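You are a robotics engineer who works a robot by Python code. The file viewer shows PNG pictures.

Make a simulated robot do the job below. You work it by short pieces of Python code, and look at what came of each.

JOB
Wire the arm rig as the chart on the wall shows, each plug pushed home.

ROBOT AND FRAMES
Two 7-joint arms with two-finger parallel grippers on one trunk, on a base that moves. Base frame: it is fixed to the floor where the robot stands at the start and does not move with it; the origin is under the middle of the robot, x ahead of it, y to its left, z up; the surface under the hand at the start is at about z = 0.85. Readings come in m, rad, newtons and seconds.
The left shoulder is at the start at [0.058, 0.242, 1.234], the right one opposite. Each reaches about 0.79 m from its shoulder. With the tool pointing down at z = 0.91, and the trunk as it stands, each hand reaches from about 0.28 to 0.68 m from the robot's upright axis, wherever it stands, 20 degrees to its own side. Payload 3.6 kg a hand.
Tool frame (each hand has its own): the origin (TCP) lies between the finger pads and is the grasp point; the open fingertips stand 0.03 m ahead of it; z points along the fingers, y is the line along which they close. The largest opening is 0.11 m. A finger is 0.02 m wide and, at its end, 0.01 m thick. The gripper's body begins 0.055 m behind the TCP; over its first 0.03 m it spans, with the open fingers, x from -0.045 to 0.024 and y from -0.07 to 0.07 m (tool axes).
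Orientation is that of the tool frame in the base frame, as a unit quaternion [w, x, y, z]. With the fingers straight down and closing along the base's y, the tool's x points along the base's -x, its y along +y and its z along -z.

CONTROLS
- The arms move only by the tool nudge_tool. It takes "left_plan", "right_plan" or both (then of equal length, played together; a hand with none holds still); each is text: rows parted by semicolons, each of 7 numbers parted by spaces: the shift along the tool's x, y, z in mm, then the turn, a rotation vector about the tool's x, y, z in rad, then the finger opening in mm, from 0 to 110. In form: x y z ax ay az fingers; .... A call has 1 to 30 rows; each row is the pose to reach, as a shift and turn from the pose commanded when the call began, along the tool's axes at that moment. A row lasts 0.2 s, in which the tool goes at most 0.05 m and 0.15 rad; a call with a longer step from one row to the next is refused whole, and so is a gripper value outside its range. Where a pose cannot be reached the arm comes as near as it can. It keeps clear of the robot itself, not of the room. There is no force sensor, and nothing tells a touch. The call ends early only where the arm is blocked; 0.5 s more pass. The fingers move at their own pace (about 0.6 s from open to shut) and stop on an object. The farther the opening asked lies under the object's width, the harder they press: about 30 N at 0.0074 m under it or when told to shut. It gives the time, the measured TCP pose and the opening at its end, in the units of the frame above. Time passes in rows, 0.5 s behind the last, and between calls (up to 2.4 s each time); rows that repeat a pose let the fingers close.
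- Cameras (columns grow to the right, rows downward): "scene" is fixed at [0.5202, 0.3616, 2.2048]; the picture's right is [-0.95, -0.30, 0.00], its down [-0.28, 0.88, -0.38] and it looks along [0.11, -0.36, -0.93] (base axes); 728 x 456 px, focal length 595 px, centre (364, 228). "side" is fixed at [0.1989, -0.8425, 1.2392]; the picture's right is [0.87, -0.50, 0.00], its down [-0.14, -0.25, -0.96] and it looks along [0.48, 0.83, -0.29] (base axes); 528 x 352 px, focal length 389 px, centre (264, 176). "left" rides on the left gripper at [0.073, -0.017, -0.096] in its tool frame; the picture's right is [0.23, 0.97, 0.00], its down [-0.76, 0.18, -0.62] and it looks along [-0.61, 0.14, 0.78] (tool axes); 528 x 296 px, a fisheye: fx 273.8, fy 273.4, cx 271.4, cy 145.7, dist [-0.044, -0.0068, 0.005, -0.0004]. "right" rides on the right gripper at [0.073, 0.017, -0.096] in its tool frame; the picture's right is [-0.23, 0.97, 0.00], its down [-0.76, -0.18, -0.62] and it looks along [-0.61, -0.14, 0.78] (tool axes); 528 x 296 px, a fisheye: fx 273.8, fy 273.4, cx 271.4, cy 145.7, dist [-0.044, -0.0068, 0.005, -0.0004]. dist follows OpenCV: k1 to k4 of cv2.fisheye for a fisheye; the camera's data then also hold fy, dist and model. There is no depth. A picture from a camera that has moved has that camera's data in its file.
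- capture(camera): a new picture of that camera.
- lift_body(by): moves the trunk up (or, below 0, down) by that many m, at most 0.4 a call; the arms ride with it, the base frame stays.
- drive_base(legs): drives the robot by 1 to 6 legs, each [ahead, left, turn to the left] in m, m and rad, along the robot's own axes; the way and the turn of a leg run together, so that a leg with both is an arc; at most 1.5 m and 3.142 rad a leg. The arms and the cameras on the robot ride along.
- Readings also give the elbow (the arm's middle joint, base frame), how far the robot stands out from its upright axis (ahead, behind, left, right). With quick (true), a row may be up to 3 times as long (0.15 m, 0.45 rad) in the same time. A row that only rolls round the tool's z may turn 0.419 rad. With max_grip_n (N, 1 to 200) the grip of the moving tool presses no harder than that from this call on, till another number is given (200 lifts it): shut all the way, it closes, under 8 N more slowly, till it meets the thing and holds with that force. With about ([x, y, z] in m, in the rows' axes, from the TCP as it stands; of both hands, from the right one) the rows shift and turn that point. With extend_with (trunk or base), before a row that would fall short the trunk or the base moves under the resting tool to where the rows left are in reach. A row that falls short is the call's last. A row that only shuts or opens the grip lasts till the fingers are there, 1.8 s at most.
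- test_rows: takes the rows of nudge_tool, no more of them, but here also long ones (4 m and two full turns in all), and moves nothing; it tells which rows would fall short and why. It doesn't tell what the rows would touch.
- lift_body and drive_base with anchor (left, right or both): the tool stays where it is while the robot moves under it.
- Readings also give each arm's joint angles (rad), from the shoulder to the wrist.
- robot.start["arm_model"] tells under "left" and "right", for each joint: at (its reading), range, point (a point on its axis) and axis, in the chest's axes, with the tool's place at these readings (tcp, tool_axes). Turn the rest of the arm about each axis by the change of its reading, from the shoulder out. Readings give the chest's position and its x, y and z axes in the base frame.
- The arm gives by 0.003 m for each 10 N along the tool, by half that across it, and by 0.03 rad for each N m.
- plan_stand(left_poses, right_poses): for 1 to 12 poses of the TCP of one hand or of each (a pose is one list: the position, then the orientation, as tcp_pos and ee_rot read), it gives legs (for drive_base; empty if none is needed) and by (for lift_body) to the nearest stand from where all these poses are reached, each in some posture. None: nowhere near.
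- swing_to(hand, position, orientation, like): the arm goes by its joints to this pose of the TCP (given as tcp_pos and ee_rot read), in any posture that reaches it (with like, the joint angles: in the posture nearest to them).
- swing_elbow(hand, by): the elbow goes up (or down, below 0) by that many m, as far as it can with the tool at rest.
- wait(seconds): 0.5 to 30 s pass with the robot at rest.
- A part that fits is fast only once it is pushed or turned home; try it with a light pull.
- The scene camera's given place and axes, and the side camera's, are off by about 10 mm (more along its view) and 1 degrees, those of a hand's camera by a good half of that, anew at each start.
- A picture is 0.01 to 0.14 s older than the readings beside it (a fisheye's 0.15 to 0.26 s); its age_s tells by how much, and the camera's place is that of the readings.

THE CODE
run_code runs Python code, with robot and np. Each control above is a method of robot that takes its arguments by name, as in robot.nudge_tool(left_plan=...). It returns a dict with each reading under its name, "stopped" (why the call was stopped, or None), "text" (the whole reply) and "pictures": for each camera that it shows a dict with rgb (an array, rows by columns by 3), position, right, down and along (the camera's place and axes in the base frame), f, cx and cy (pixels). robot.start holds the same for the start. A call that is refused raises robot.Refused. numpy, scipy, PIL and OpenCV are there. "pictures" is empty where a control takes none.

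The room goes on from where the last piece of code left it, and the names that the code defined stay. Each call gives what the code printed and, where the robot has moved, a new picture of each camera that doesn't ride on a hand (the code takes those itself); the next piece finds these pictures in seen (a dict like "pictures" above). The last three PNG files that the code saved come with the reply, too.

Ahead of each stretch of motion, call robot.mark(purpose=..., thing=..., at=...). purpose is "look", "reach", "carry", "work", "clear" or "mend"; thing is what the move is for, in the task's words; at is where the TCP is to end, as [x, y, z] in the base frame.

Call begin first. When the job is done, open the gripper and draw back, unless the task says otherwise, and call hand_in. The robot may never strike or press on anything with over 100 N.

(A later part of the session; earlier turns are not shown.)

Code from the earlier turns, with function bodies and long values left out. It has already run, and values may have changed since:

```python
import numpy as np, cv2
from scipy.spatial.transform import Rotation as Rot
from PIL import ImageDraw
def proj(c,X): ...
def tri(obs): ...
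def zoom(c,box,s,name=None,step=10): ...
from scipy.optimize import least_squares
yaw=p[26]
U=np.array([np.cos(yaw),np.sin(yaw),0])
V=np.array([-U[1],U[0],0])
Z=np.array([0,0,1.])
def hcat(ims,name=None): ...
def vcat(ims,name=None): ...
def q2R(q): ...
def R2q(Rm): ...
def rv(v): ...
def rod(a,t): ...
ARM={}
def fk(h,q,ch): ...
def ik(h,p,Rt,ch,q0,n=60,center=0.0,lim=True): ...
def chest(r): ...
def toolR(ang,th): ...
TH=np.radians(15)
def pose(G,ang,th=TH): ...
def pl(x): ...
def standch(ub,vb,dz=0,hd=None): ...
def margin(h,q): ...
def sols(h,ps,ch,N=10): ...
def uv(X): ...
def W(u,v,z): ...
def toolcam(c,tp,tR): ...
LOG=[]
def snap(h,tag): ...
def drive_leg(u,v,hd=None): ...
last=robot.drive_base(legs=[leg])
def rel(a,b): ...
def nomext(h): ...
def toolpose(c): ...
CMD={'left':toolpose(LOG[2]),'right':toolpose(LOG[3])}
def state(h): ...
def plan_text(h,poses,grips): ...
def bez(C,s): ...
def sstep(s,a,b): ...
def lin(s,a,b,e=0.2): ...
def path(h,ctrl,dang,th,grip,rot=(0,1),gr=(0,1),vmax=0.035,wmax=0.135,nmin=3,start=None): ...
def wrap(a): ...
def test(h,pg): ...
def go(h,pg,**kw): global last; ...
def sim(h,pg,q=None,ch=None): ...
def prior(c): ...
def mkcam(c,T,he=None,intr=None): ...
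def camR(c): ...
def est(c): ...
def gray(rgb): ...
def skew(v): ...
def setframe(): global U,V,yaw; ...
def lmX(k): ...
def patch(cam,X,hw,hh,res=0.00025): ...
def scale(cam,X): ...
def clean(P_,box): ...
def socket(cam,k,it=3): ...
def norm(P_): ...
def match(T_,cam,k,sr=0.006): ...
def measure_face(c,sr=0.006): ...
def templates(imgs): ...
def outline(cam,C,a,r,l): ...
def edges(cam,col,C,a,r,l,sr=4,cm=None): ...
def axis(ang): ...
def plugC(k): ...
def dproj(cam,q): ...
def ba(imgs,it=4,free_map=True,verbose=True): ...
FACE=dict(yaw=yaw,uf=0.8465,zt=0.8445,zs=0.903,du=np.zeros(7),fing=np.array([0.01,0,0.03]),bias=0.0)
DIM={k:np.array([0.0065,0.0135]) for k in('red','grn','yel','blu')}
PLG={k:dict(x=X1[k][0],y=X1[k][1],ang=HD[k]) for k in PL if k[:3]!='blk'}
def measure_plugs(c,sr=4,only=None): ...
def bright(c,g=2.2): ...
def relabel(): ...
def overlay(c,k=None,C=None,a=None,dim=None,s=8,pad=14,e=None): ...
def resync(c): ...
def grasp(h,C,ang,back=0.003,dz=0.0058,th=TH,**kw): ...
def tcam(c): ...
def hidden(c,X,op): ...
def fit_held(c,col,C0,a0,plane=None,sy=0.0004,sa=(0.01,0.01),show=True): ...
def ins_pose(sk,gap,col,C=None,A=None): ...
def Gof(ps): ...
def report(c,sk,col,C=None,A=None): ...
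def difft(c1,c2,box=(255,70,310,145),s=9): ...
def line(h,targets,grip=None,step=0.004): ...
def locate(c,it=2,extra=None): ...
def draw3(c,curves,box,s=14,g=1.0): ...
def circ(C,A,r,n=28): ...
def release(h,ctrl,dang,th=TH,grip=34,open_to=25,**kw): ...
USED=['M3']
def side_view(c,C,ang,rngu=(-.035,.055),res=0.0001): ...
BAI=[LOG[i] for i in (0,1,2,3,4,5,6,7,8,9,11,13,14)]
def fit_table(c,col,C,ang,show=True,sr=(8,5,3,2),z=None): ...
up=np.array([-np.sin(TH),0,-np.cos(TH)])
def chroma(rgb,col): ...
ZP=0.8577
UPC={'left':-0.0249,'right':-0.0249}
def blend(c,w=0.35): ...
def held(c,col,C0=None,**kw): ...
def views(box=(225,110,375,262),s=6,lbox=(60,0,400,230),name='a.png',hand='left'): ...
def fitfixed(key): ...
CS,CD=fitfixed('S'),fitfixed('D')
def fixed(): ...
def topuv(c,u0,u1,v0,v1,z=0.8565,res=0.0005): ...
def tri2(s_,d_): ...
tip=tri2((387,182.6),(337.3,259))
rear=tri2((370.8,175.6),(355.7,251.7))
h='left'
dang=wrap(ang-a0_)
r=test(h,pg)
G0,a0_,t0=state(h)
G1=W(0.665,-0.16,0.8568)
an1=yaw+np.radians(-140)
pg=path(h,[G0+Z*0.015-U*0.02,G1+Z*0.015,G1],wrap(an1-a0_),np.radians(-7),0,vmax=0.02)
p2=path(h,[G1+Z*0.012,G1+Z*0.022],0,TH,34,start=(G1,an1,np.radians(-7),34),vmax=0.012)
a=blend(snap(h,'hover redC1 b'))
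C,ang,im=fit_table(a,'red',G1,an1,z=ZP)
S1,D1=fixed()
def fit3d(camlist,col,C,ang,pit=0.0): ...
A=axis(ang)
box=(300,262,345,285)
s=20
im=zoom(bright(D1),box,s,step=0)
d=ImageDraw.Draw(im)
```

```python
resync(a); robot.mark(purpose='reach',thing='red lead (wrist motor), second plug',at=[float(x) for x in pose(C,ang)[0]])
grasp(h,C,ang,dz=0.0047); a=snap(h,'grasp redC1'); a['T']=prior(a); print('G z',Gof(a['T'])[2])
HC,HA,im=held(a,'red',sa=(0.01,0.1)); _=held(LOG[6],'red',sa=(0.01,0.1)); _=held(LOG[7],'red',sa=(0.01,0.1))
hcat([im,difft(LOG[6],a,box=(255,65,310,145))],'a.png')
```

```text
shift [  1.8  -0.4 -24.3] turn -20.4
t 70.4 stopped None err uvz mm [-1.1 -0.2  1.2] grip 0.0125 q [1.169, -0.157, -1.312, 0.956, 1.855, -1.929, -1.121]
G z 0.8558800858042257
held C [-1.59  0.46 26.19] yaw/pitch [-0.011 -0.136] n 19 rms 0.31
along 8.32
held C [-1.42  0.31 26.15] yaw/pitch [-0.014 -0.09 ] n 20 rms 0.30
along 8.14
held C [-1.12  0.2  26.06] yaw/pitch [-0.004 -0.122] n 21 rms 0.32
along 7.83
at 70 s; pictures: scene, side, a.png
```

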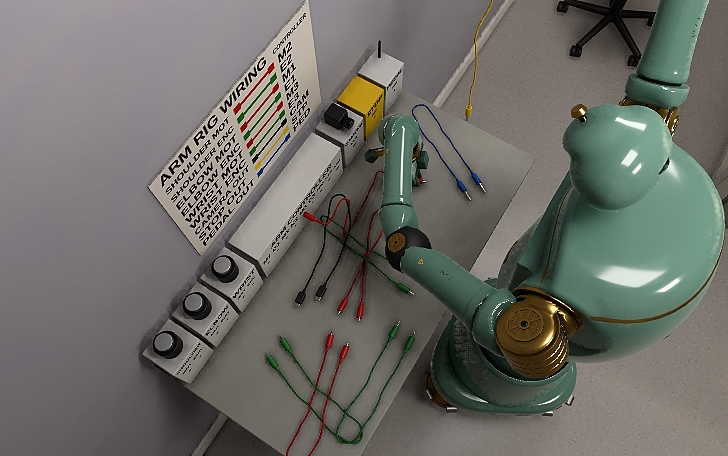

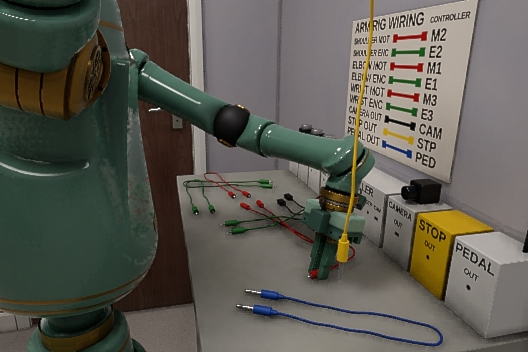

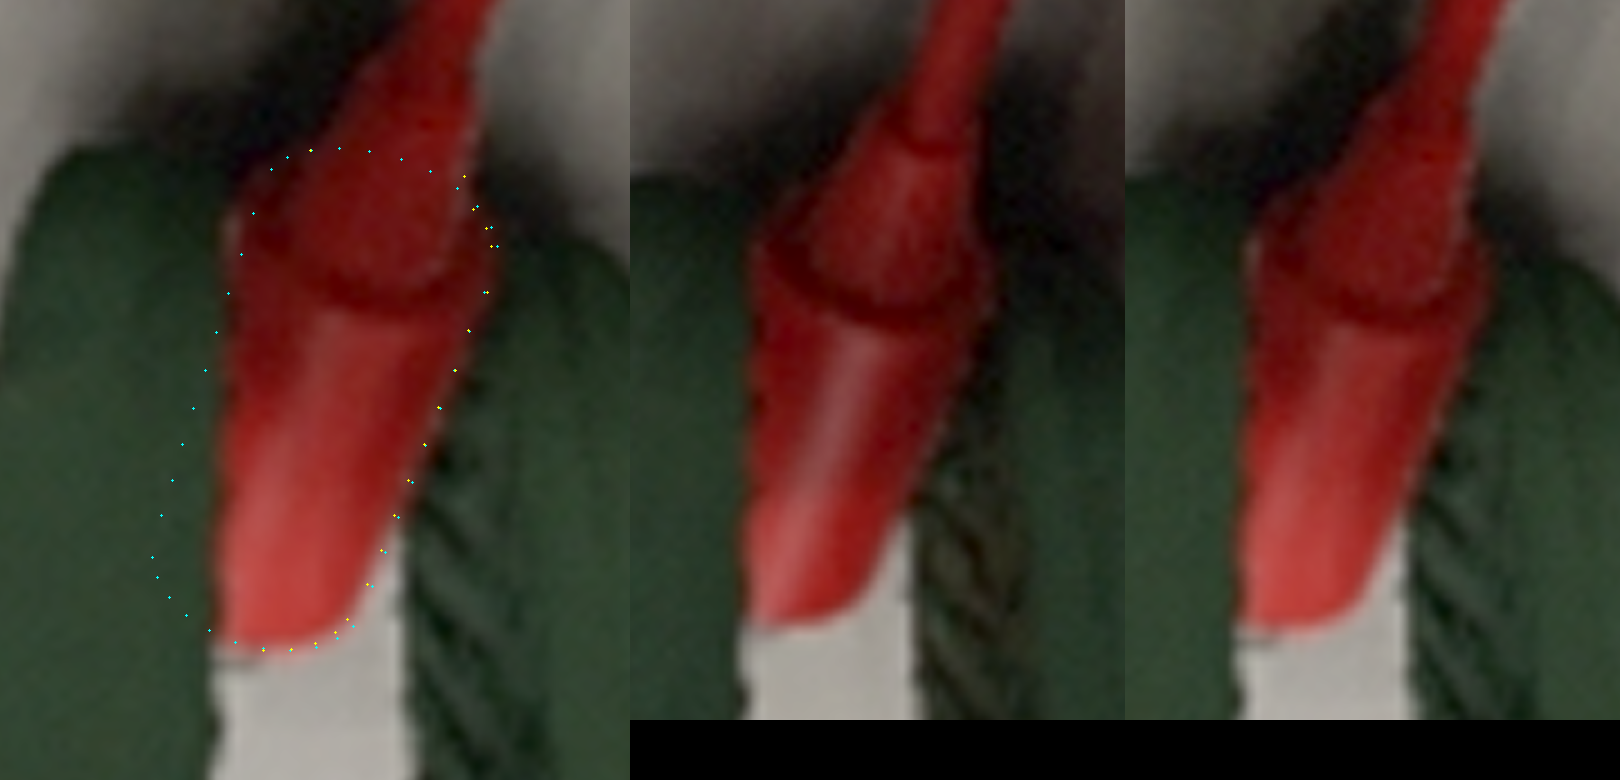

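```python
A15=np.array([-np.cos(TH),0,np.sin(TH)]); HA=A15; HC=A15*0.0088+up*UPC['left']
G0,a0_,t0=state(h)
pg=path(h,[G0+Z*0.11,W(0.74,-0.10,0.98),W(0.80,0.05,0.96),W(0.79,0.21,0.945)],(yaw-a0_)%(2*np.pi),TH,0,rot=(0.05,0.75))
r=test(h,pg); assert 'every row' in r['text']
robot.mark(purpose='carry',thing='red lead (wrist motor) to WRIST MOT',at=[float(x) for x in ins_pose('WM',0.017,'red')[0]])
go(h,pg); a=views(box=(260,170,380,260),s=7,lbox=(0,0,400,200)); a['used']=list(USED); locate(a)
```

```text
29 rows: every row is in reach
t 76.6 stopped None err uvz mm [-0.  -0.2  0. ] grip 0.0126 q [1.389, 0.853, -1.405, 1.639, 1.67, -1.607, 1.271]
located on ['SE', 'EM', 'EE', 'WM', 'WE', 'lWE', 'M2', 'lM2', 'E2', 'lE2', 'lM3', 'E3', 'lE3', 'PED', 'lPED', 'STP', 'lSTP', 'CAM', 't1', 't2', 't3'] max res 0.90 shift [-0.9 -1.3  1.3]
at 77 s; pictures: scene, side, a.png
```

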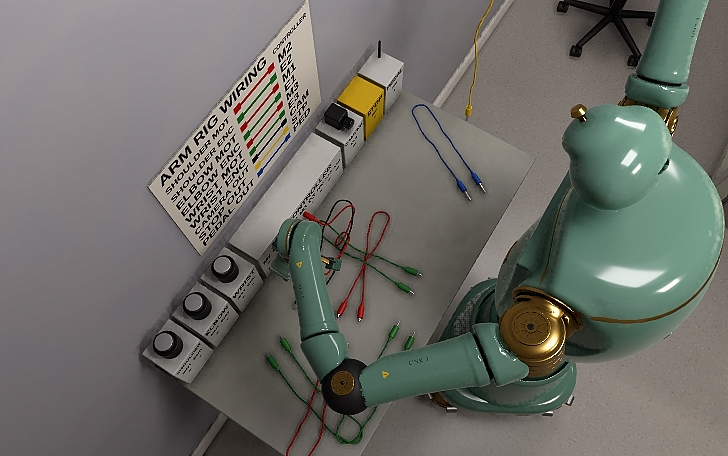

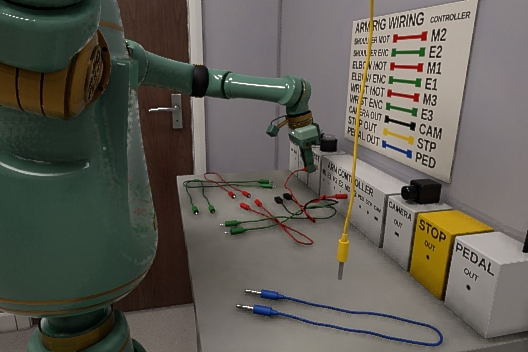

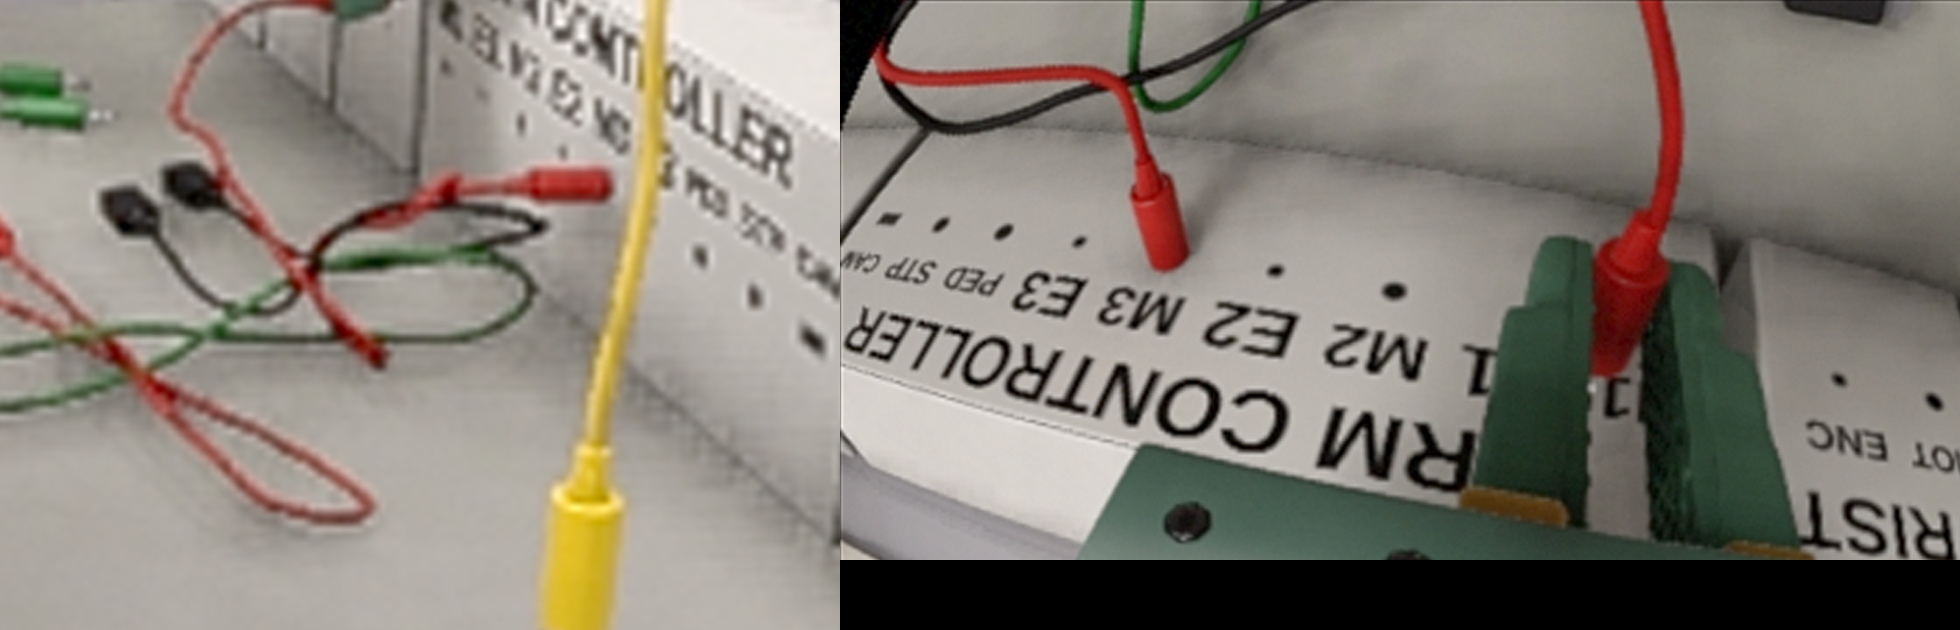

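```python
G0,a0_,t0=state(h); G1=W(0.665,-0.185,0.8562); an1=yaw+np.radians(-112)
pg=path(h,[W(0.74,0.10,0.99),W(0.66,-0.05,1.0),G1+Z*0.09,G1],wrap(an1-a0_),TH,0,rot=(0.2,0.9))
r=test(h,pg); assert 'every row' in r['text']
robot.mark(purpose='mend',thing='red plug, laid aside until the black and green leads are out of its way',at=[float(x) for x in pg[0][-1][0]])
go(h,(pg[0]+[pg[0][-1]],pg[1]+[30]))
# on to the far black plug
S1,D1=fixed(); BAI.append(a)
topuv(S1,0.45,0.86,-0.4,0.45).save('a.png')
```

```text
22 rows: every row is in reach
t 81.5 stopped None err uvz mm [1.6 1.1 1.8] grip 0.0297 q [1.171, -0.052, -1.405, 1.201, 1.698, -1.632, -0.279]
at 82 s; pictures: scene, side, a.png
```

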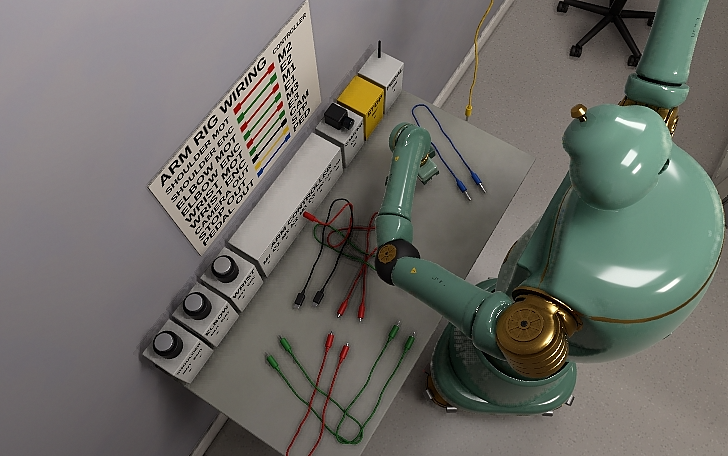

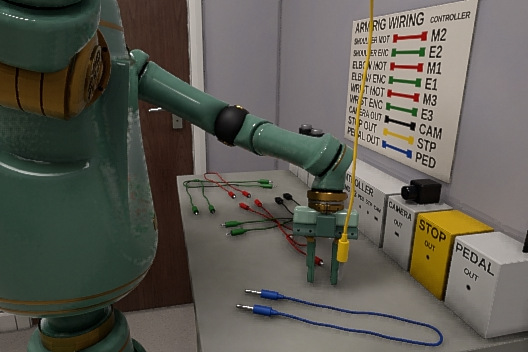

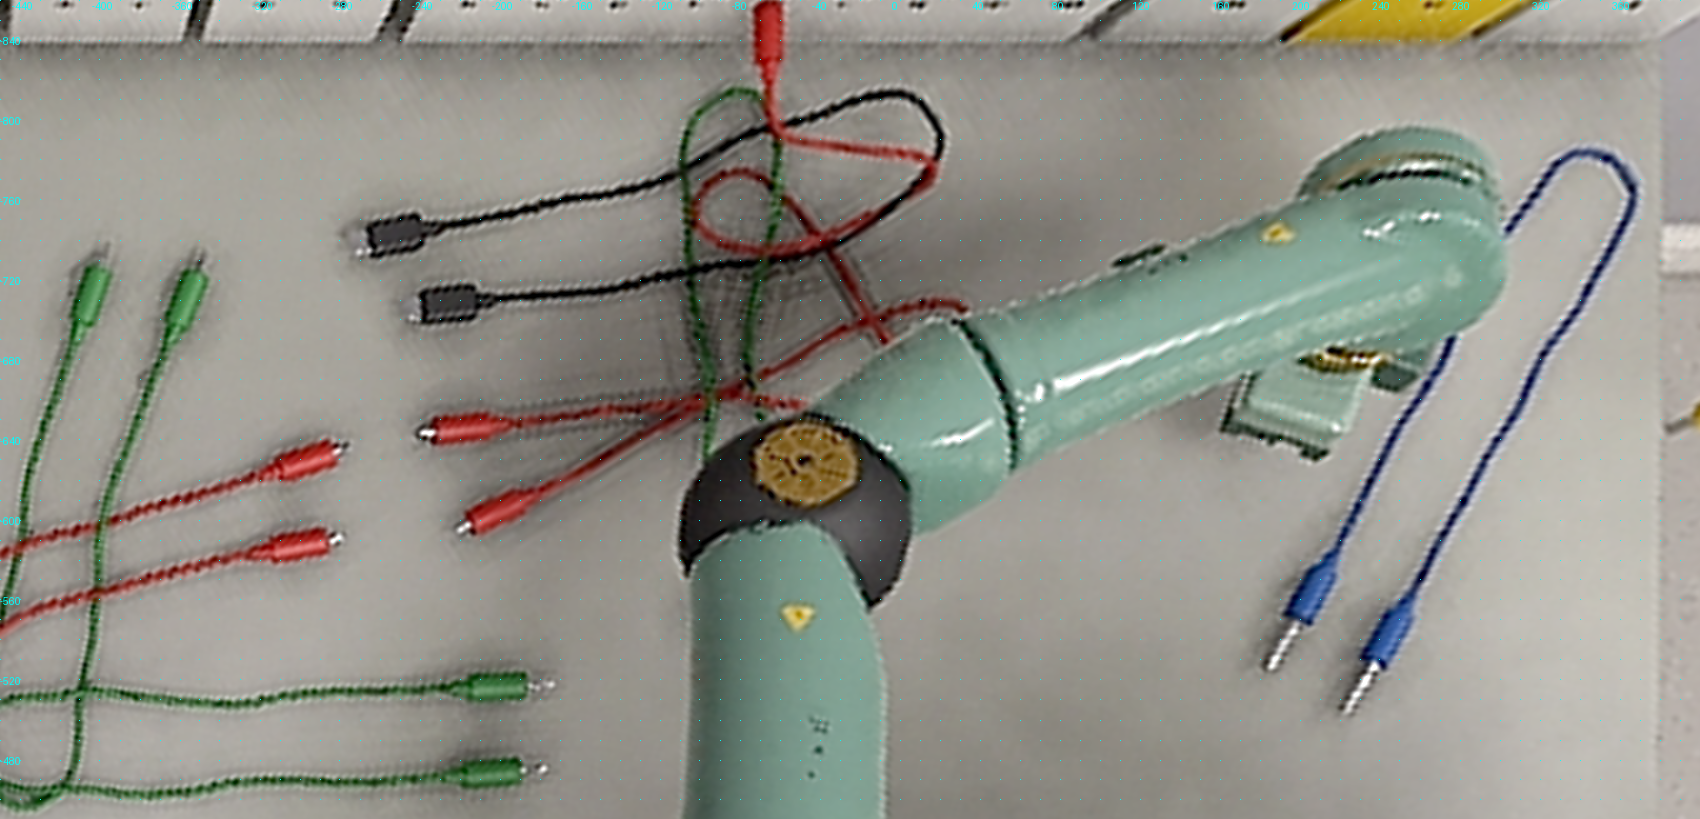

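```python
TH2=np.radians(20); h='left'; G0,a0_,t0=state(h); Ck=W(0.744,0.254,0.856); angk=yaw+np.radians(99)
dang=(angk-a0_)%(2*np.pi)
pg=path(h,[G0+Z*0.16,W(0.70,0.10,1.02),Ck+Z*0.13,Ck+Z*0.035],dang,TH2,34,rot=(0.04,0.92),wmax=0.145)
print(len(pg[0])); r=test(h,(pg[0][1::2]+[pose(Ck,angk,TH2)],pg[1][1::2]+[34])); sim(h,pg)
```

```text
30
16 rows: left hand would fall short: row 16 (row 16: joint 7 at its end (1 is at the shoulder); short by 0.022 m and 0.0 rad; another posture of the arm reaches the last pose; with extend_with the robot looks for a place from which the rows are in reach)
sim end q [ 1.84  0.57 -2.31  1.46  2.02 -1.46  3.  ] min margin 0.00 err 0.0068 elbow [0.56 0.32 1.26]
at 82 s; pictures: scene, side
```

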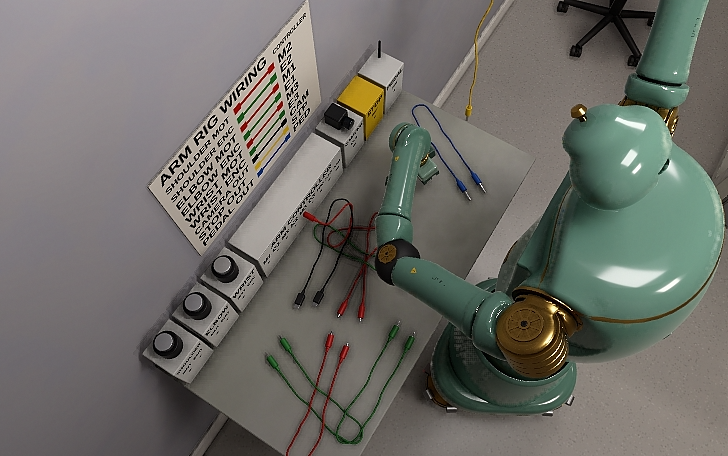

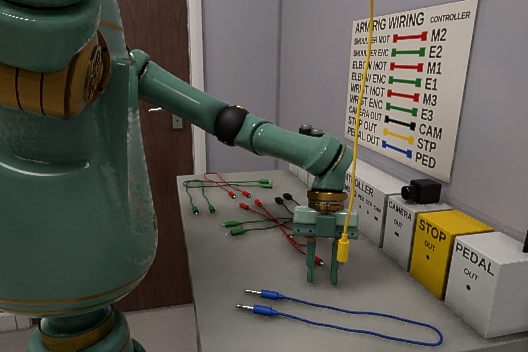

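```python
def minj7(h,ps,ch,q0,sg=1):
    old=ARM[h]['rng'].copy(); ARM[h]['rng'][6]=[-5,5]; q,e,el=ik(h,*ps,ch,q0,n=40); out=[]
    for d in(1,-1):
        qq=q.copy(); prev=None
        for i in range(25):
            x,Rm,A,Pn=fk(h,qq,ch); J=np.vstack([np.cross(A,x-Pn).T,A.T]); nv=np.linalg.svd(J)[2][-1]; nv*=np.sign(nv@prev) if prev is not None else d*np.sign(nv[2]); prev=nv
            qq,e,el=ik(h,*ps,ch,qq+0.12*nv,n=10)
            if e>1e-3 or margin(h,qq).min()<0.02: break
            out.append((qq[6]*sg,qq.copy(),el))
    ARM[h]['rng']=old
    return min(out,key=lambda t:t[0]) if out else None
q0=np.array([1.5,0.57,-1.8,1.46,2.02,-1.46,3.0])
for ub,vb,dz in((0.232,-0.068,0),(0.232,-0.12,0),(0.232,-0.15,0),(0.20,-0.068,0),(0.232,-0.068,0.06),(0.232,-0.068,-0.08)):
    ch=standch(ub,vb,dz); s=''
    for G,an,th in((Ck,99,TH2),(W(0.709,0.227,0.856),95,TH2),(W(0.646,0.22,0.856),93,TH),(W(0.605,0.203,0.856),115,TH)):
        r=minj7('left',pose(G,yaw+np.radians(an),th),ch,q0); s+=' | none' if r is None else ' | %.2f el z %.2f q4 %.2f'%(r[0],r[2][2],r[1][3])
    print(ub,vb,dz,s)
```

```text
0.232 -0.068 0  | 2.72 el z 0.98 q4 1.40 | 3.08 el z 1.27 q4 1.60 | 3.22 el z 1.27 q4 1.90 | 3.62 el z 1.28 q4 1.98
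0.232 -0.12 0  | 2.55 el z 0.99 q4 1.37 | 2.79 el z 0.96 q4 1.59 | 3.10 el z 1.27 q4 1.89 | 3.52 el z 1.26 q4 1.97
0.232 -0.15 0  | 2.44 el z 0.99 q4 1.35 | 2.66 el z 0.97 q4 1.58 | 3.01 el z 1.26 q4 1.87 | 3.44 el z 1.26 q4 1.96
0.2 -0.068 0  | 2.52 el z 1.00 q4 1.20 | 2.73 el z 0.98 q4 1.44 | 3.09 el z 1.28 q4 1.77 | 3.51 el z 1.28 q4 1.85
0.232 -0.068 0.06  | 2.44 el z 1.04 q4 1.25 | 2.56 el z 1.01 q4 1.46 | 2.74 el z 0.99 q4 1.77 | 3.63 el z 1.29 q4 1.84
0.232 -0.068 -0.08  | 2.94 el z 1.23 q4 1.52 | 3.05 el z 1.25 q4 1.72 | 3.17 el z 1.25 q4 2.01 | 3.60 el z 1.25 q4 2.09
at 82 s; pictures: none, as the robot has not moved
```

```python
for sh in (0.06,0.09,0.12):
    o=V*sh; print('shift',sh)
    for G,an in((Ck,101),(W(0.709,0.227,0.856),100)):
        A_=yaw+np.radians(an)
        ch_=[pose(W(0.68,-0.05,0.98),yaw-1.0,TH2),pose(W(0.70,0.1,0.98)+o,yaw+0.3,TH2),pose(G+o+Z*0.1,A_-0.3,TH2),pose(G+o+Z*0.035,A_,TH2),pose(G+o,A_,TH2),pose(W(0.76,0.05,0.96)+o,yaw+0.5,TH2),pose(W(0.80,-0.14,0.91)+o,yaw,TH2),pose(W(0.826,-0.14,0.91)+o,yaw,TH2)]
        test('left',(ch_,[34]*len(ch_)))
```

```text
shift 0.06
8 rows: left hand would fall short: row 3, 4, 5, 6 (row 3: joint 6, 7 at its end (1 is at the shoulder); short by 0.005 m and 0.105 rad; another posture of the arm reaches the last pose; with extend_with the robot looks for a place from which the rows are in reach)
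8 rows: left hand would fall short: row 5 (row 5: joint 7 at its end (1 is at the shoulder); short by 0.01 m and 0.0 rad; another posture of the arm reaches the last pose; with extend_with the robot looks for a place from which the rows are in reach)
shift 0.09
8 rows: left hand would fall short: row 3, 4, 5, 6 (row 3: joint 6, 7 at its end (1 is at the shoulder); short by 0.007 m and 0.192 rad; another posture of the arm reaches the last pose; with extend_with the robot looks for a place from which the rows are in reach)
8 rows: left hand would fall short: row 5 (row 5: joint 6, 7 at its end (1 is at the shoulder); short by 0.027 m and 0.0 rad; another posture of the arm reaches the last pose; with extend_with the robot looks for a place from which the rows are in reach)
shift 0.12
8 rows: left hand would fall short: row 3, 4, 5, 6 (row 3: joint 6, 7 at its end (1 is at the shoulder); short by 0.01 m and 0.279 rad; another posture of the arm reaches the last pose; with extend_with the robot looks for a place from which the rows are in reach)
8 rows: left hand would fall short: row 3, 4, 5, 6 (row 3: joint 6, 7 at its end (1 is at the shoulder); short by 0.004 m and 0.14 rad; another posture of the arm reaches the last pose; with extend_with the robot looks for a place from which the rows are in reach)
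at 82 s; pictures: scene, side
```

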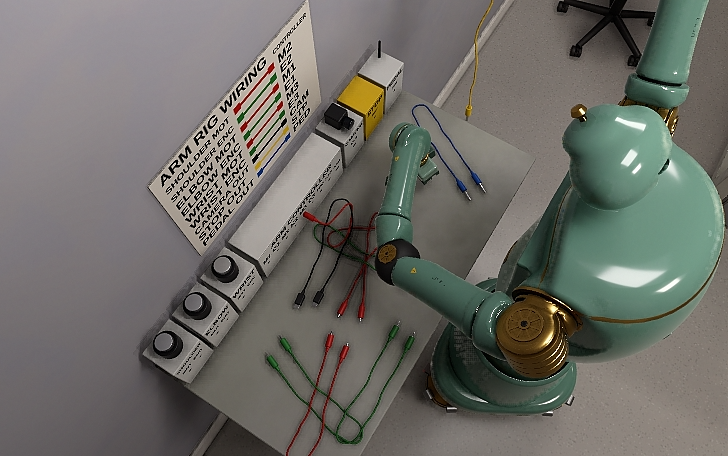

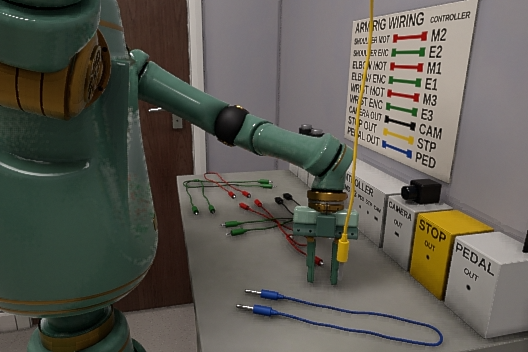

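```python
for an in (94,90,86):
    A_=yaw+np.radians(an); dang=(A_-a0_)%(2*np.pi)
    pg=path(h,[G0+Z*0.16,W(0.70,0.10,1.02),Ck+Z*0.13,Ck+Z*0.035],dang,TH2,34,rot=(0.04,0.92),wmax=0.145)
    ch_=pg[0][1::2]+[pg[0][-1],pose(Ck-Z*0.001,A_,TH2),pose(Ck+Z*0.06,A_-0.2,TH2),pose(W(0.76,0.05,0.96),yaw+0.5,TH2),pose(W(0.80,-0.14,0.91),yaw,TH2),pose(W(0.826,-0.14,0.91),yaw,TH2)]
    print(an); test(h,(ch_,[34]*len(ch_)))
for an in (90,85,80):
    A_=yaw+np.radians(an); G=W(0.709,0.227,0.856)
    ch_=[pose(W(0.80,-0.14,0.95),yaw,TH2),pose(W(0.75,0.05,0.98),yaw+0.6,TH2),pose(G+Z*0.1,A_-0.2,TH2),pose(G+Z*0.035,A_,TH2),pose(G,A_,TH2)]
    print('k2',an); test(h,(ch_,[34]*len(ch_)))
```

```text
94
21 rows: left hand would fall short: row 17, 18 (row 17: joint 6, 7 at its end (1 is at the shoulder); short by 0.035 m and 0.0 rad; another posture of the arm reaches the last pose; with extend_with the robot looks for a place from which the rows are in reach)
90
20 rows: left hand would fall short: row 14, 15, 16, 17 (row 14: joint 6, 7 at its end (1 is at the shoulder); short by 0.008 m and 0.017 rad; another posture of the arm reaches the last pose; with extend_with the robot looks for a place from which the rows are in reach)
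86
20 rows: left hand would fall short: row 14, 15, 16, 17, 18 (row 14: joint 6, 7 at its end (1 is at the shoulder); short by 0.033 m and 0.052 rad; another posture of the arm reaches the last pose; with extend_with the robot looks for a place from which the rows are in reach)
k2 90
5 rows: every row is in reach
k2 85
5 rows: left hand would fall short: row 5 (row 5: joint 6, 7 at its end (1 is at the shoulder); short by 0.019 m and 0.0 rad; another posture of the arm reaches the last pose; with extend_with the robot looks for a place from which the rows are in reach)
k2 80
5 rows: left hand would fall short: row 5 (row 5: joint 6, 7 at its end (1 is at the shoulder); short by 0.037 m and 0.0 rad; another posture of the arm reaches the last pose; with extend_with the robot looks for a place from which the rows are in reach)
at 82 s; pictures: scene, side
```

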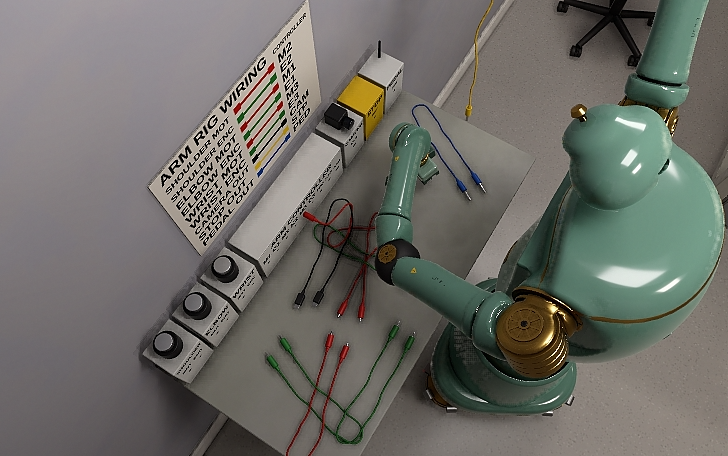

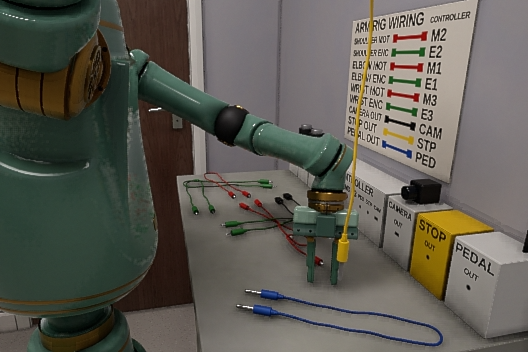

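```python
ch=chest(last); q=np.array(last['left_joint angles'])
def simline(h,pss,q,n=8,ch=None):
    ch=chest(last) if ch is None else ch; cur=fk(h,q,ch)[:2]
    for tg in pss:
        d=Rot.from_matrix(cur[1].T@tg[1]).as_rotvec()
        for i in range(1,n+1): q,e,el=ik(h,cur[0]+(tg[0]-cur[0])*i/n,cur[1]@rv(d*i/n),ch,q,n=22,center=0.2)
        cur=tg; print(uv(Gof(tg)).round(2),q.round(2),'e %.4f'%e,'el',uv(el).round(2))
    return q
sp=pose(W(0.60,-0.03,1.12),yaw+np.radians(-60),TH2); q1=simline('left',[sp],q)
ep=pose(W(0.66,0.23,1.12),yaw+np.radians(99),TH2)
q2,e,el=ik('left',*ep,ch,[1.8,0.7,-1.8,1.8,-2.2,1.9,-0.9],n=60,center=0.3); print(q2.round(2),e)
for s in np.linspace(0,1,9):
    x,Rm,A,Pn=fk('left',q1+(q2-q1)*s,ch); print(uv(x).round(2),uv(Rm[:,2]).round(2),'cam',uv(x+Rm@[0.09,-0.02,-0.11]).round(2))
_=simline('left',[pose(Ck,angk,TH2),pose(W(0.76,0.05,0.96),yaw+0.5,TH2),pose(W(0.823,-0.14,0.91),yaw,TH2),pose(W(0.823,-0.06,0.91),yaw,TH2),pose(W(0.709,0.227,0.856),angk,TH2),pose(W(0.55,0.1,0.856),yaw+np.pi,TH)],q2)
```

```text
[ 0.6  -0.03  1.12] [ 1.76  0.57 -1.32  2.22  2.16 -1.78  1.17] e 0.0000 el [0.56 0.32 1.26]
[ 2.21  0.83 -1.96  1.91 -2.18  2.25 -1.24] 3.48372965942688e-16
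[ 0.6  -0.02  1.15] [ 0.17 -0.3  -0.94] cam [0.52 0.07 1.22]
[ 0.66 -0.07  1.19] [ 0.44 -0.58 -0.68] cam [0.58 0.05 1.2 ]
[ 0.7  -0.1   1.26] [ 0.54 -0.79 -0.29] cam [0.65 0.03 1.22]
[ 0.67 -0.12  1.32] [ 0.35 -0.94 -0.01] cam [0.71 0.01 1.26]
[ 0.63 -0.11  1.31] [ 0.01 -1.   -0.04] cam [ 0.72 -0.    1.31]
[ 0.6  -0.08  1.25] [-0.22 -0.9  -0.38] cam [ 0.7  -0.01  1.32]
[0.61 0.   1.17] [-0.23 -0.58 -0.79] cam [ 0.68 -0.    1.29]
[0.64 0.11 1.13] [-0.11 -0.1  -0.99] cam [0.68 0.04 1.25]
[0.66 0.22 1.15] [-0.05  0.34 -0.94] cam [0.7  0.1  1.22]
[0.74 0.25 0.86] [ 1.55  0.65 -1.94  1.39 -2.31  1.67 -1.08] e 0.0000 el [0.55 0.34 1.19]
[0.76 0.05 0.96] [ 1.8   0.39 -1.96  1.7  -2.31  1.56 -1.73] e 0.0000 el [0.59 0.27 1.26]
[ 0.82 -0.14  0.91] [ 1.56 -0.18 -1.85  0.88 -2.21  1.35 -2.34] e 0.0000 el [0.59 0.09 1.19]
[ 0.82 -0.06  0.91] [ 1.57  0.1  -1.81  1.2  -2.31  1.37 -2.3 ] e 0.0000 el [0.6  0.18 1.19]
[0.71 0.23 0.86] [ 1.55  0.67 -1.95  1.57 -2.36  1.72 -0.95] e 0.0000 el [0.55 0.34 1.19]
[0.55 0.1  0.86] [ 1.16  0.76 -1.54  2.03 -2.38  1.85  0.69] e 0.0000 el [0.5  0.37 1.11]
at 82 s; pictures: none, as the robot has not moved
```

```python
h='left'; G0,a0_,t0=state(h)
pg=path(h,[G0+Z*0.14,W(0.61,-0.02,1.10)],np.radians(55),TH2,34,rot=(0.15,1),vmax=0.045)
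robot.mark(purpose='clear',thing='red plug laid aside',at=[float(x) for x in pg[0][-1][0]])
go(h,pg)
def swing(h,ps,like):
    global last
    last=robot.swing_to(hand=h,position=[float(x) for x in ps[0]],orientation=R2q(ps[1]),like=[float(x) for x in like]); CMD[h]=ps
    print('swing',last['t'],last['stopped'],(uv(np.array(last[h+'_tcp_pos'])-ps[0])*1e3).round(1),last[h+'_joint angles'])
ep=pose(W(0.70,0.24,1.05),angk,TH2); q2,e,el=ik('left',*ep,ch,q2,n=60,center=0.3)
robot.mark(purpose='reach',thing='black lead (camera), first plug',at=[float(x) for x in pose(Ck,angk,TH2)[0]])
swing(h,ep,q2)
pg=path(h,[Ck+Z*0.11,Ck+Z*0.035],0,TH2,32); go(h,pg)
a=snap(h,'hover k1'); a['used']=list(USED); locate(a)
zoom(bright(a),(0,0,528,296),3.2,'a.png',step=20)
```

```text
t 84.5 stopped None err uvz mm [ 0.9  1.1 -0.7] grip 0.0336 q [1.705, 0.604, -1.339, 2.229, 2.084, -1.772, 1.183]
swing 89.7 None [ 0.4  0.7 -0.5] [2.019, 0.787, -1.979, 1.78, -2.229, 2.07, -1.189]
t 92.4 stopped None err uvz mm [-0.9  1.   0.2] grip 0.0327 q [1.637, 0.668, -1.972, 1.452, -2.285, 1.723, -1.101]
located on ['WE', 'lWE', 'M1', 'lM1'] max res 0.23 shift [-0.6 -0.4  0. ]
at 92 s; pictures: scene, side, a.png
```

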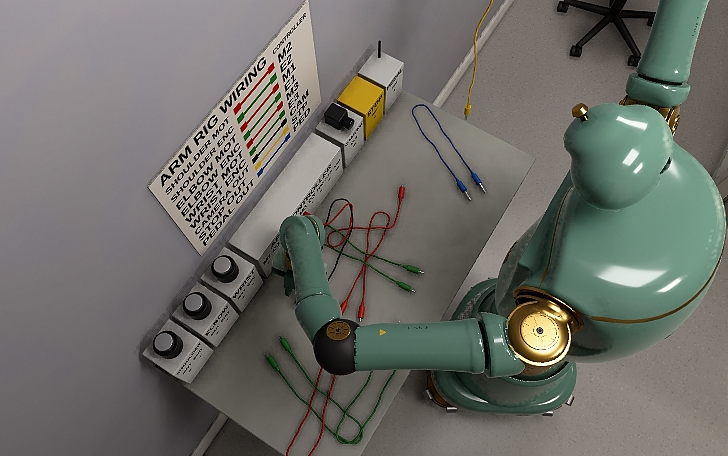

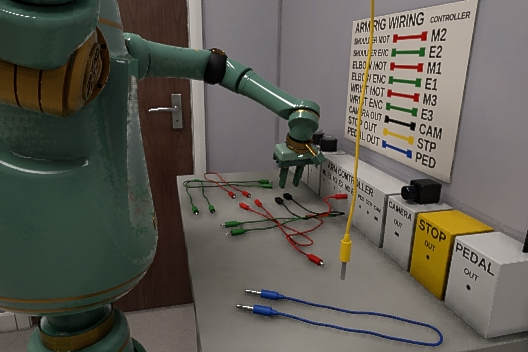

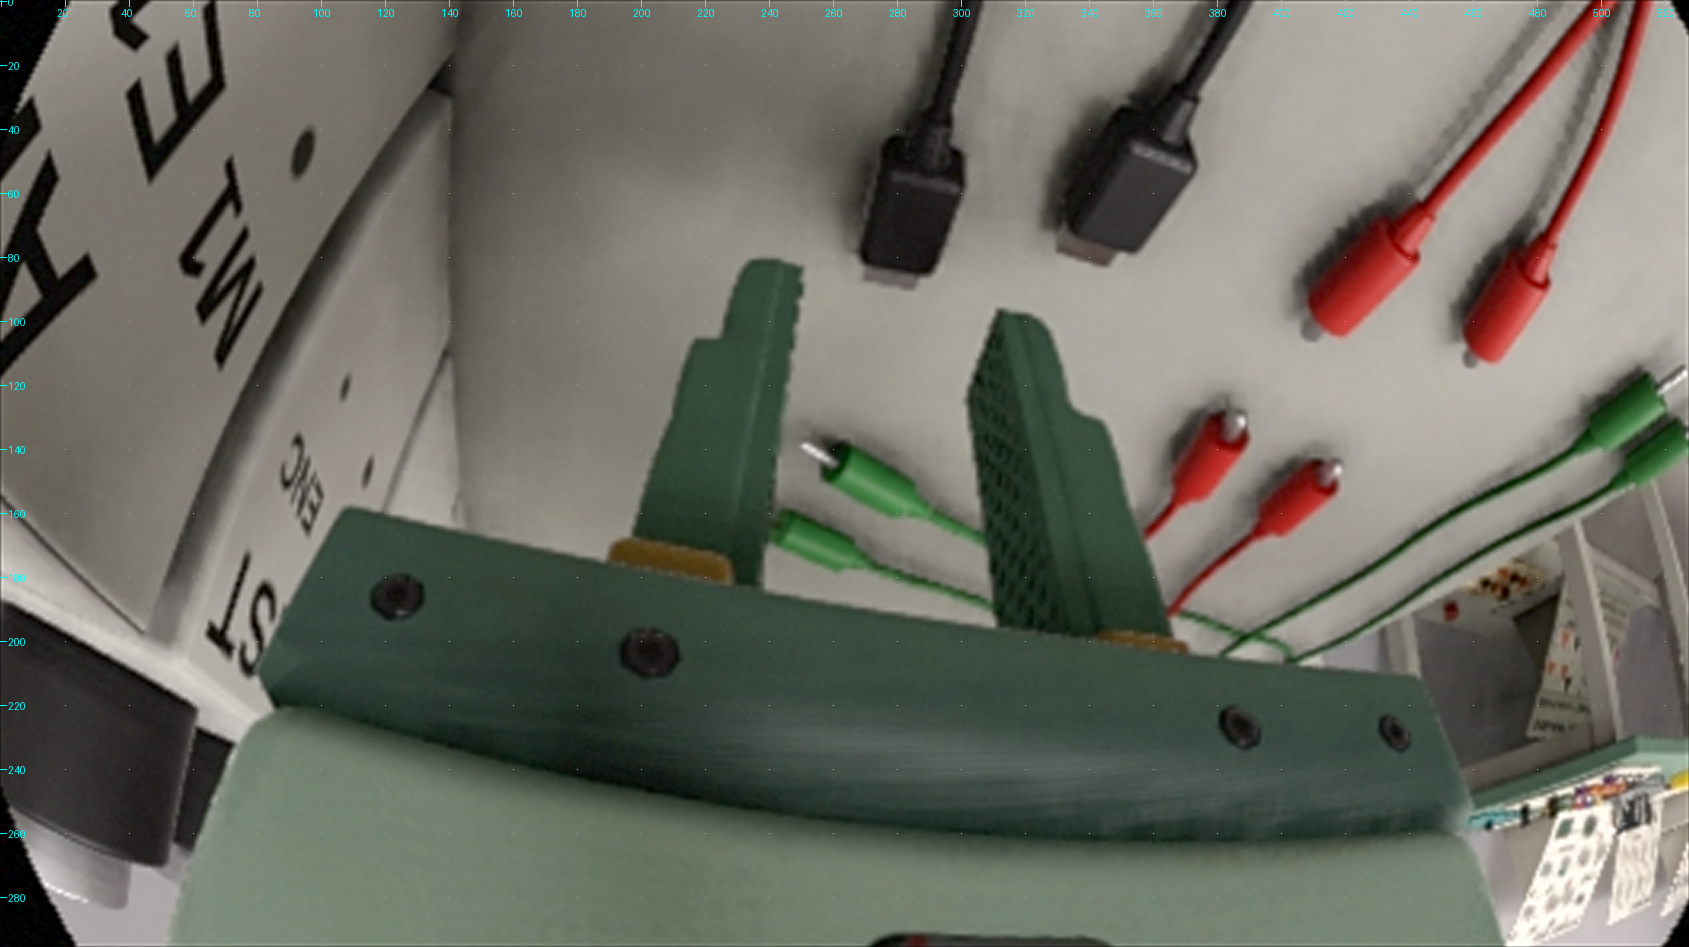

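```python
def usb_pts(C,A,Lb=0.026,Wb=0.017,Hb=0.012,Ls=0.012,upv=None,n=7):
    upv=Z if upv is None else upv; B=np.cross(upv,A); out=[]
    def box(c,l,w,hh):
        P_=[]
        for s in np.linspace(-1,1,n):
            for a_ in(-1,1):
                for b_ in(-1,1): P_+=[c+A*l*s+B*w*a_+upv*hh*b_,c+A*l*a_+B*w*s+upv*hh*b_]
        for a_ in(-1,1):
            for b_ in(-1,1):
                for s in(-.5,0,.5): P_.append(c+A*l*a_+B*w*b_+upv*hh*s)
        return np.array(P_)
    return [(box(C,Lb/2,Wb/2,Hb/2),(0,255,255)),(box(C+A*(Lb/2+Ls/2),Ls/2,0.006,0.00225),(255,255,0))]
def brt(c,g): return dict(c,rgb=np.clip(c['rgb'].astype(float)*g,0,255).astype(np.uint8))
hcat([zoom(bright(brt(a,1.6)),(258,25,312,97),11,step=5),zoom(bright(brt(a,1.6)),(322,20,385,92),11,step=5),zoom(bright(brt(LOG[7],1.6)),(478,42,528,88),11,step=5)],'a.png')
```

```text
at 92 s; pictures: a.png
```

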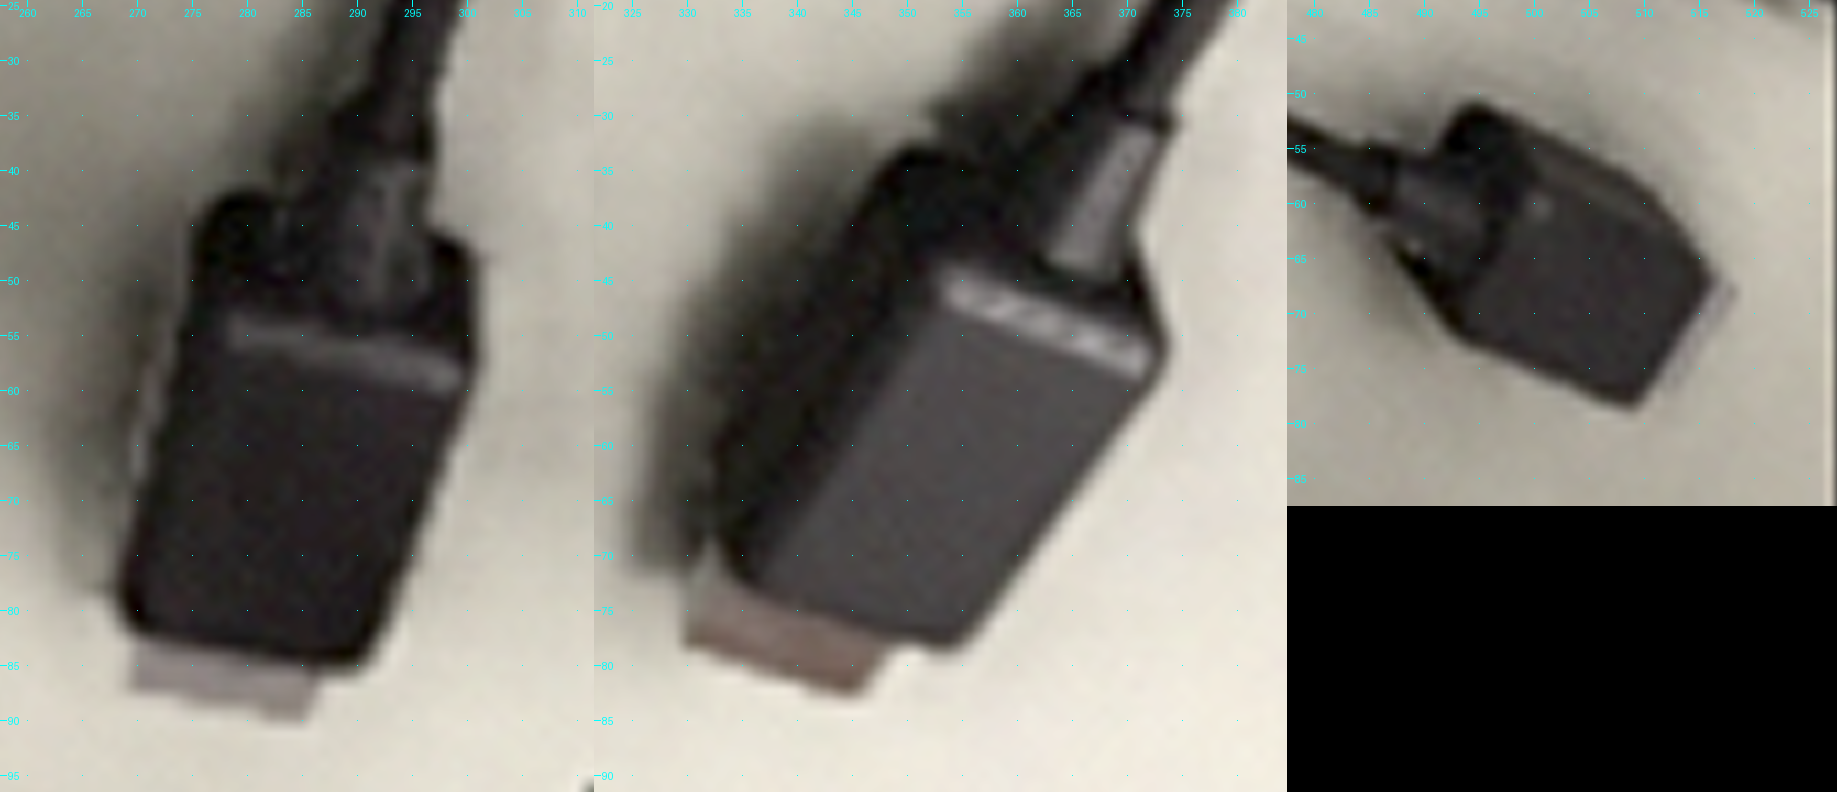

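```python
# corner code: (along, side(+1 = plug's left), top) ; 's' = shell tip top corner
o1=[((-1,-1,1),(276.3,52.8)),((-1,1,1),(302,57.3)),((1,-1,1),(267.6,81.6)),((1,1,1),(291,86.5)),((-1,-1,0),(275.3,41.3)),((-1,1,0),(301,46.7)),(('s',-1,1),(269.1,87)),(('s',1,1),(285.3,90.2))]
o2=[((-1,-1,1),(352.5,43.3)),((-1,1,1),(375,51)),((1,-1,1),(334.3,72.8)),((1,1,1),(354.7,80)),((-1,-1,0),(348.5,31.8)),(('s',-1,1),(329.3,78.2)),(('s',1,1),(345.6,83.3))]
o3=[((-1,-1,1),(492.3,72.3)),((-1,1,1),(500.2,58.5)),((1,-1,1),(509.2,79.2)),((1,1,1),(516.8,66.5)),((-1,1,0),(493.7,50.2)),((1,1,0),(510.5,57.8)),(('s',1,1),(518.3,67.5)),(('s',-1,1),(512.5,77))]
def corner(code,C,A,upv,D):
    Lb,Wb,Hb,Ls,Ws=D; B=np.cross(upv,A)
    if code[0]=='s': return C+A*(Lb/2+Ls)+B*code[1]*Ws/2+upv*0.00225
    return C+A*code[0]*Lb/2+B*code[1]*Wb/2+upv*(Hb/2 if code[2] else -Hb/2)
def f(x):
    r=[]
    for j,(c,o) in enumerate(((a,o1),(a,o2),(LOG[7],o3))):
        C=np.array([x[6+3*j],x[7+3*j],x[5]+x[2]/2]); r+=list((proj(est(c),[corner(k,C,axis(x[8+3*j]),Z,x[:5]) for k,_ in o])-[p_ for _,p_ in o]).ravel()/0.4)
    return np.r_[r,(x[5]-0.8505)/0.0007]
x0=np.r_[0.026,0.017,0.012,0.012,0.012,0.85,Ck[:2],angk,W(0.709,0.227,0)[:2],angk,Ck[:2],angk]
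s=least_squares(f,x0,x_scale=[1e-3]*6+[1e-3,1e-3,.05]*3); x=s.x; print((x[:6]*1e3).round(2),np.std(s.fun)*.4,np.sqrt(np.diag(np.linalg.inv(s.jac.T@s.jac)))[:6]*1e3)
KP=[(np.array([x[6+3*j],x[7+3*j],0.856]),x[8+3*j]) for j in range(2)]
for C,an in KP: print(uv(C),np.degrees(an-yaw))
USB=x[:5].copy()
hcat([draw3(brt(a,1.5),usb_pts(np.array([*C[:2],x[5]+x[2]/2]),axis(an),*USB[:4]),bx,9) for (C,an),bx in zip(KP,((258,25,312,97),(322,20,385,92)))],'a.png')
```

```text
[ 26.14  15.64  11.48   8.47  11.86 850.5 ] 0.4502359463553268 [0.2497 0.1682 0.2302 0.2517 0.2629 0.6983]
[0.7413 0.2531 0.856 ] 101.13721284055659
[0.7066 0.2263 0.856 ] 96.28236232819286
at 92 s; pictures: a.png
```

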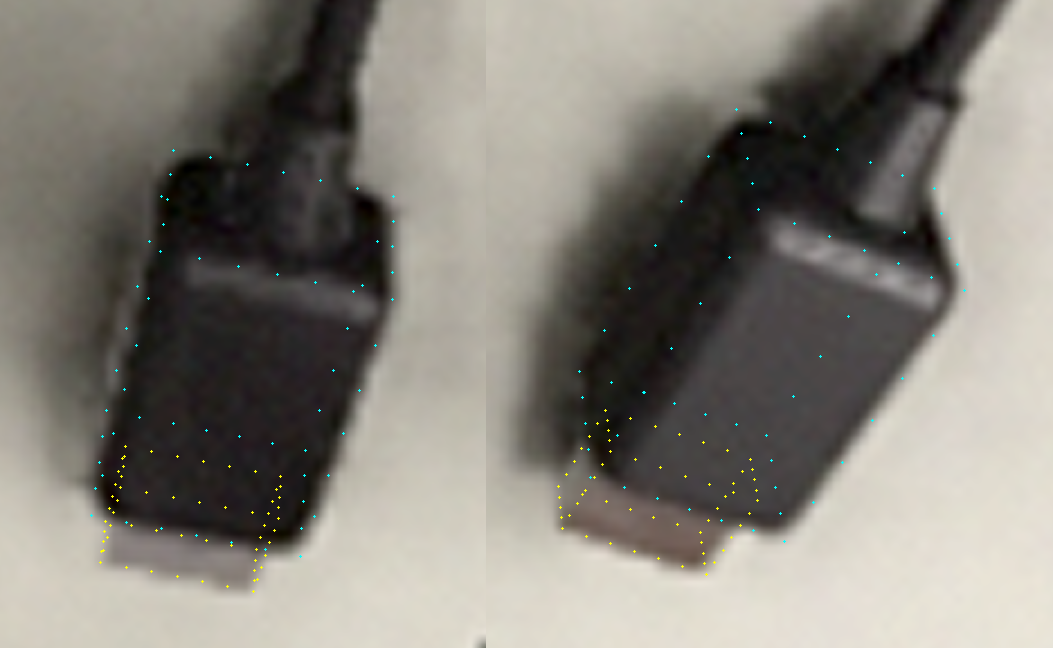

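```python
resync(a); C,ang=KP[0]
grasp(h,C,ang,back=0.004,dz=0.0052,th=TH2); a=snap(h,'grasp k1'); a['used']=list(USED); locate(a); print('G z',Gof(a['T'])[2],Gof(prior(a))[2])
A20=np.array([-np.cos(TH2),0,np.sin(TH2)]); up20=np.array([-np.sin(TH2),0,-np.cos(TH2)])
pp,Rr=a['T']; Ct=(C-pp)@Rr; print('pre-grasp plug in tool: along %.1f y %.1f up %.1f'%(Ct@A20*1e3,Ct[1]*1e3,Ct@up20*1e3))
def show_usb(c,al,upc,y=0,box=(250,60,315,145),s=11,g=1.6):
    pp,Rr=c['T']; return draw3(brt(c,g),usb_pts(pp+Rr@(A20*al+up20*upc+[0,y,0]),Rr@A20,0.0261,0.0157,0.0115,0.0085,upv=Rr@up20),box,s)
hcat([show_usb(a,Ct@A20,-0.0254),zoom(bright(brt(a,1.6)),(250,60,315,145),11,step=5)],'a.png')
```

```text
shift [ -0.8  -5.2 -36.5] turn 2.2
t 94.4 stopped None err uvz mm [ 1.8 -1.9  1.4] grip 0.0158 q [1.55, 0.628, -1.957, 1.377, -2.286, 1.663, -1.045]
located on ['WE', 'M1', 'lM1'] max res 0.23 shift [-0.7 -0.2  1. ]
G z 0.8565271158732799 0.8555552517100571
pre-grasp plug in tool: along 15.1 y 0.4 up -25.9
at 94 s; pictures: scene, side, a.png
```

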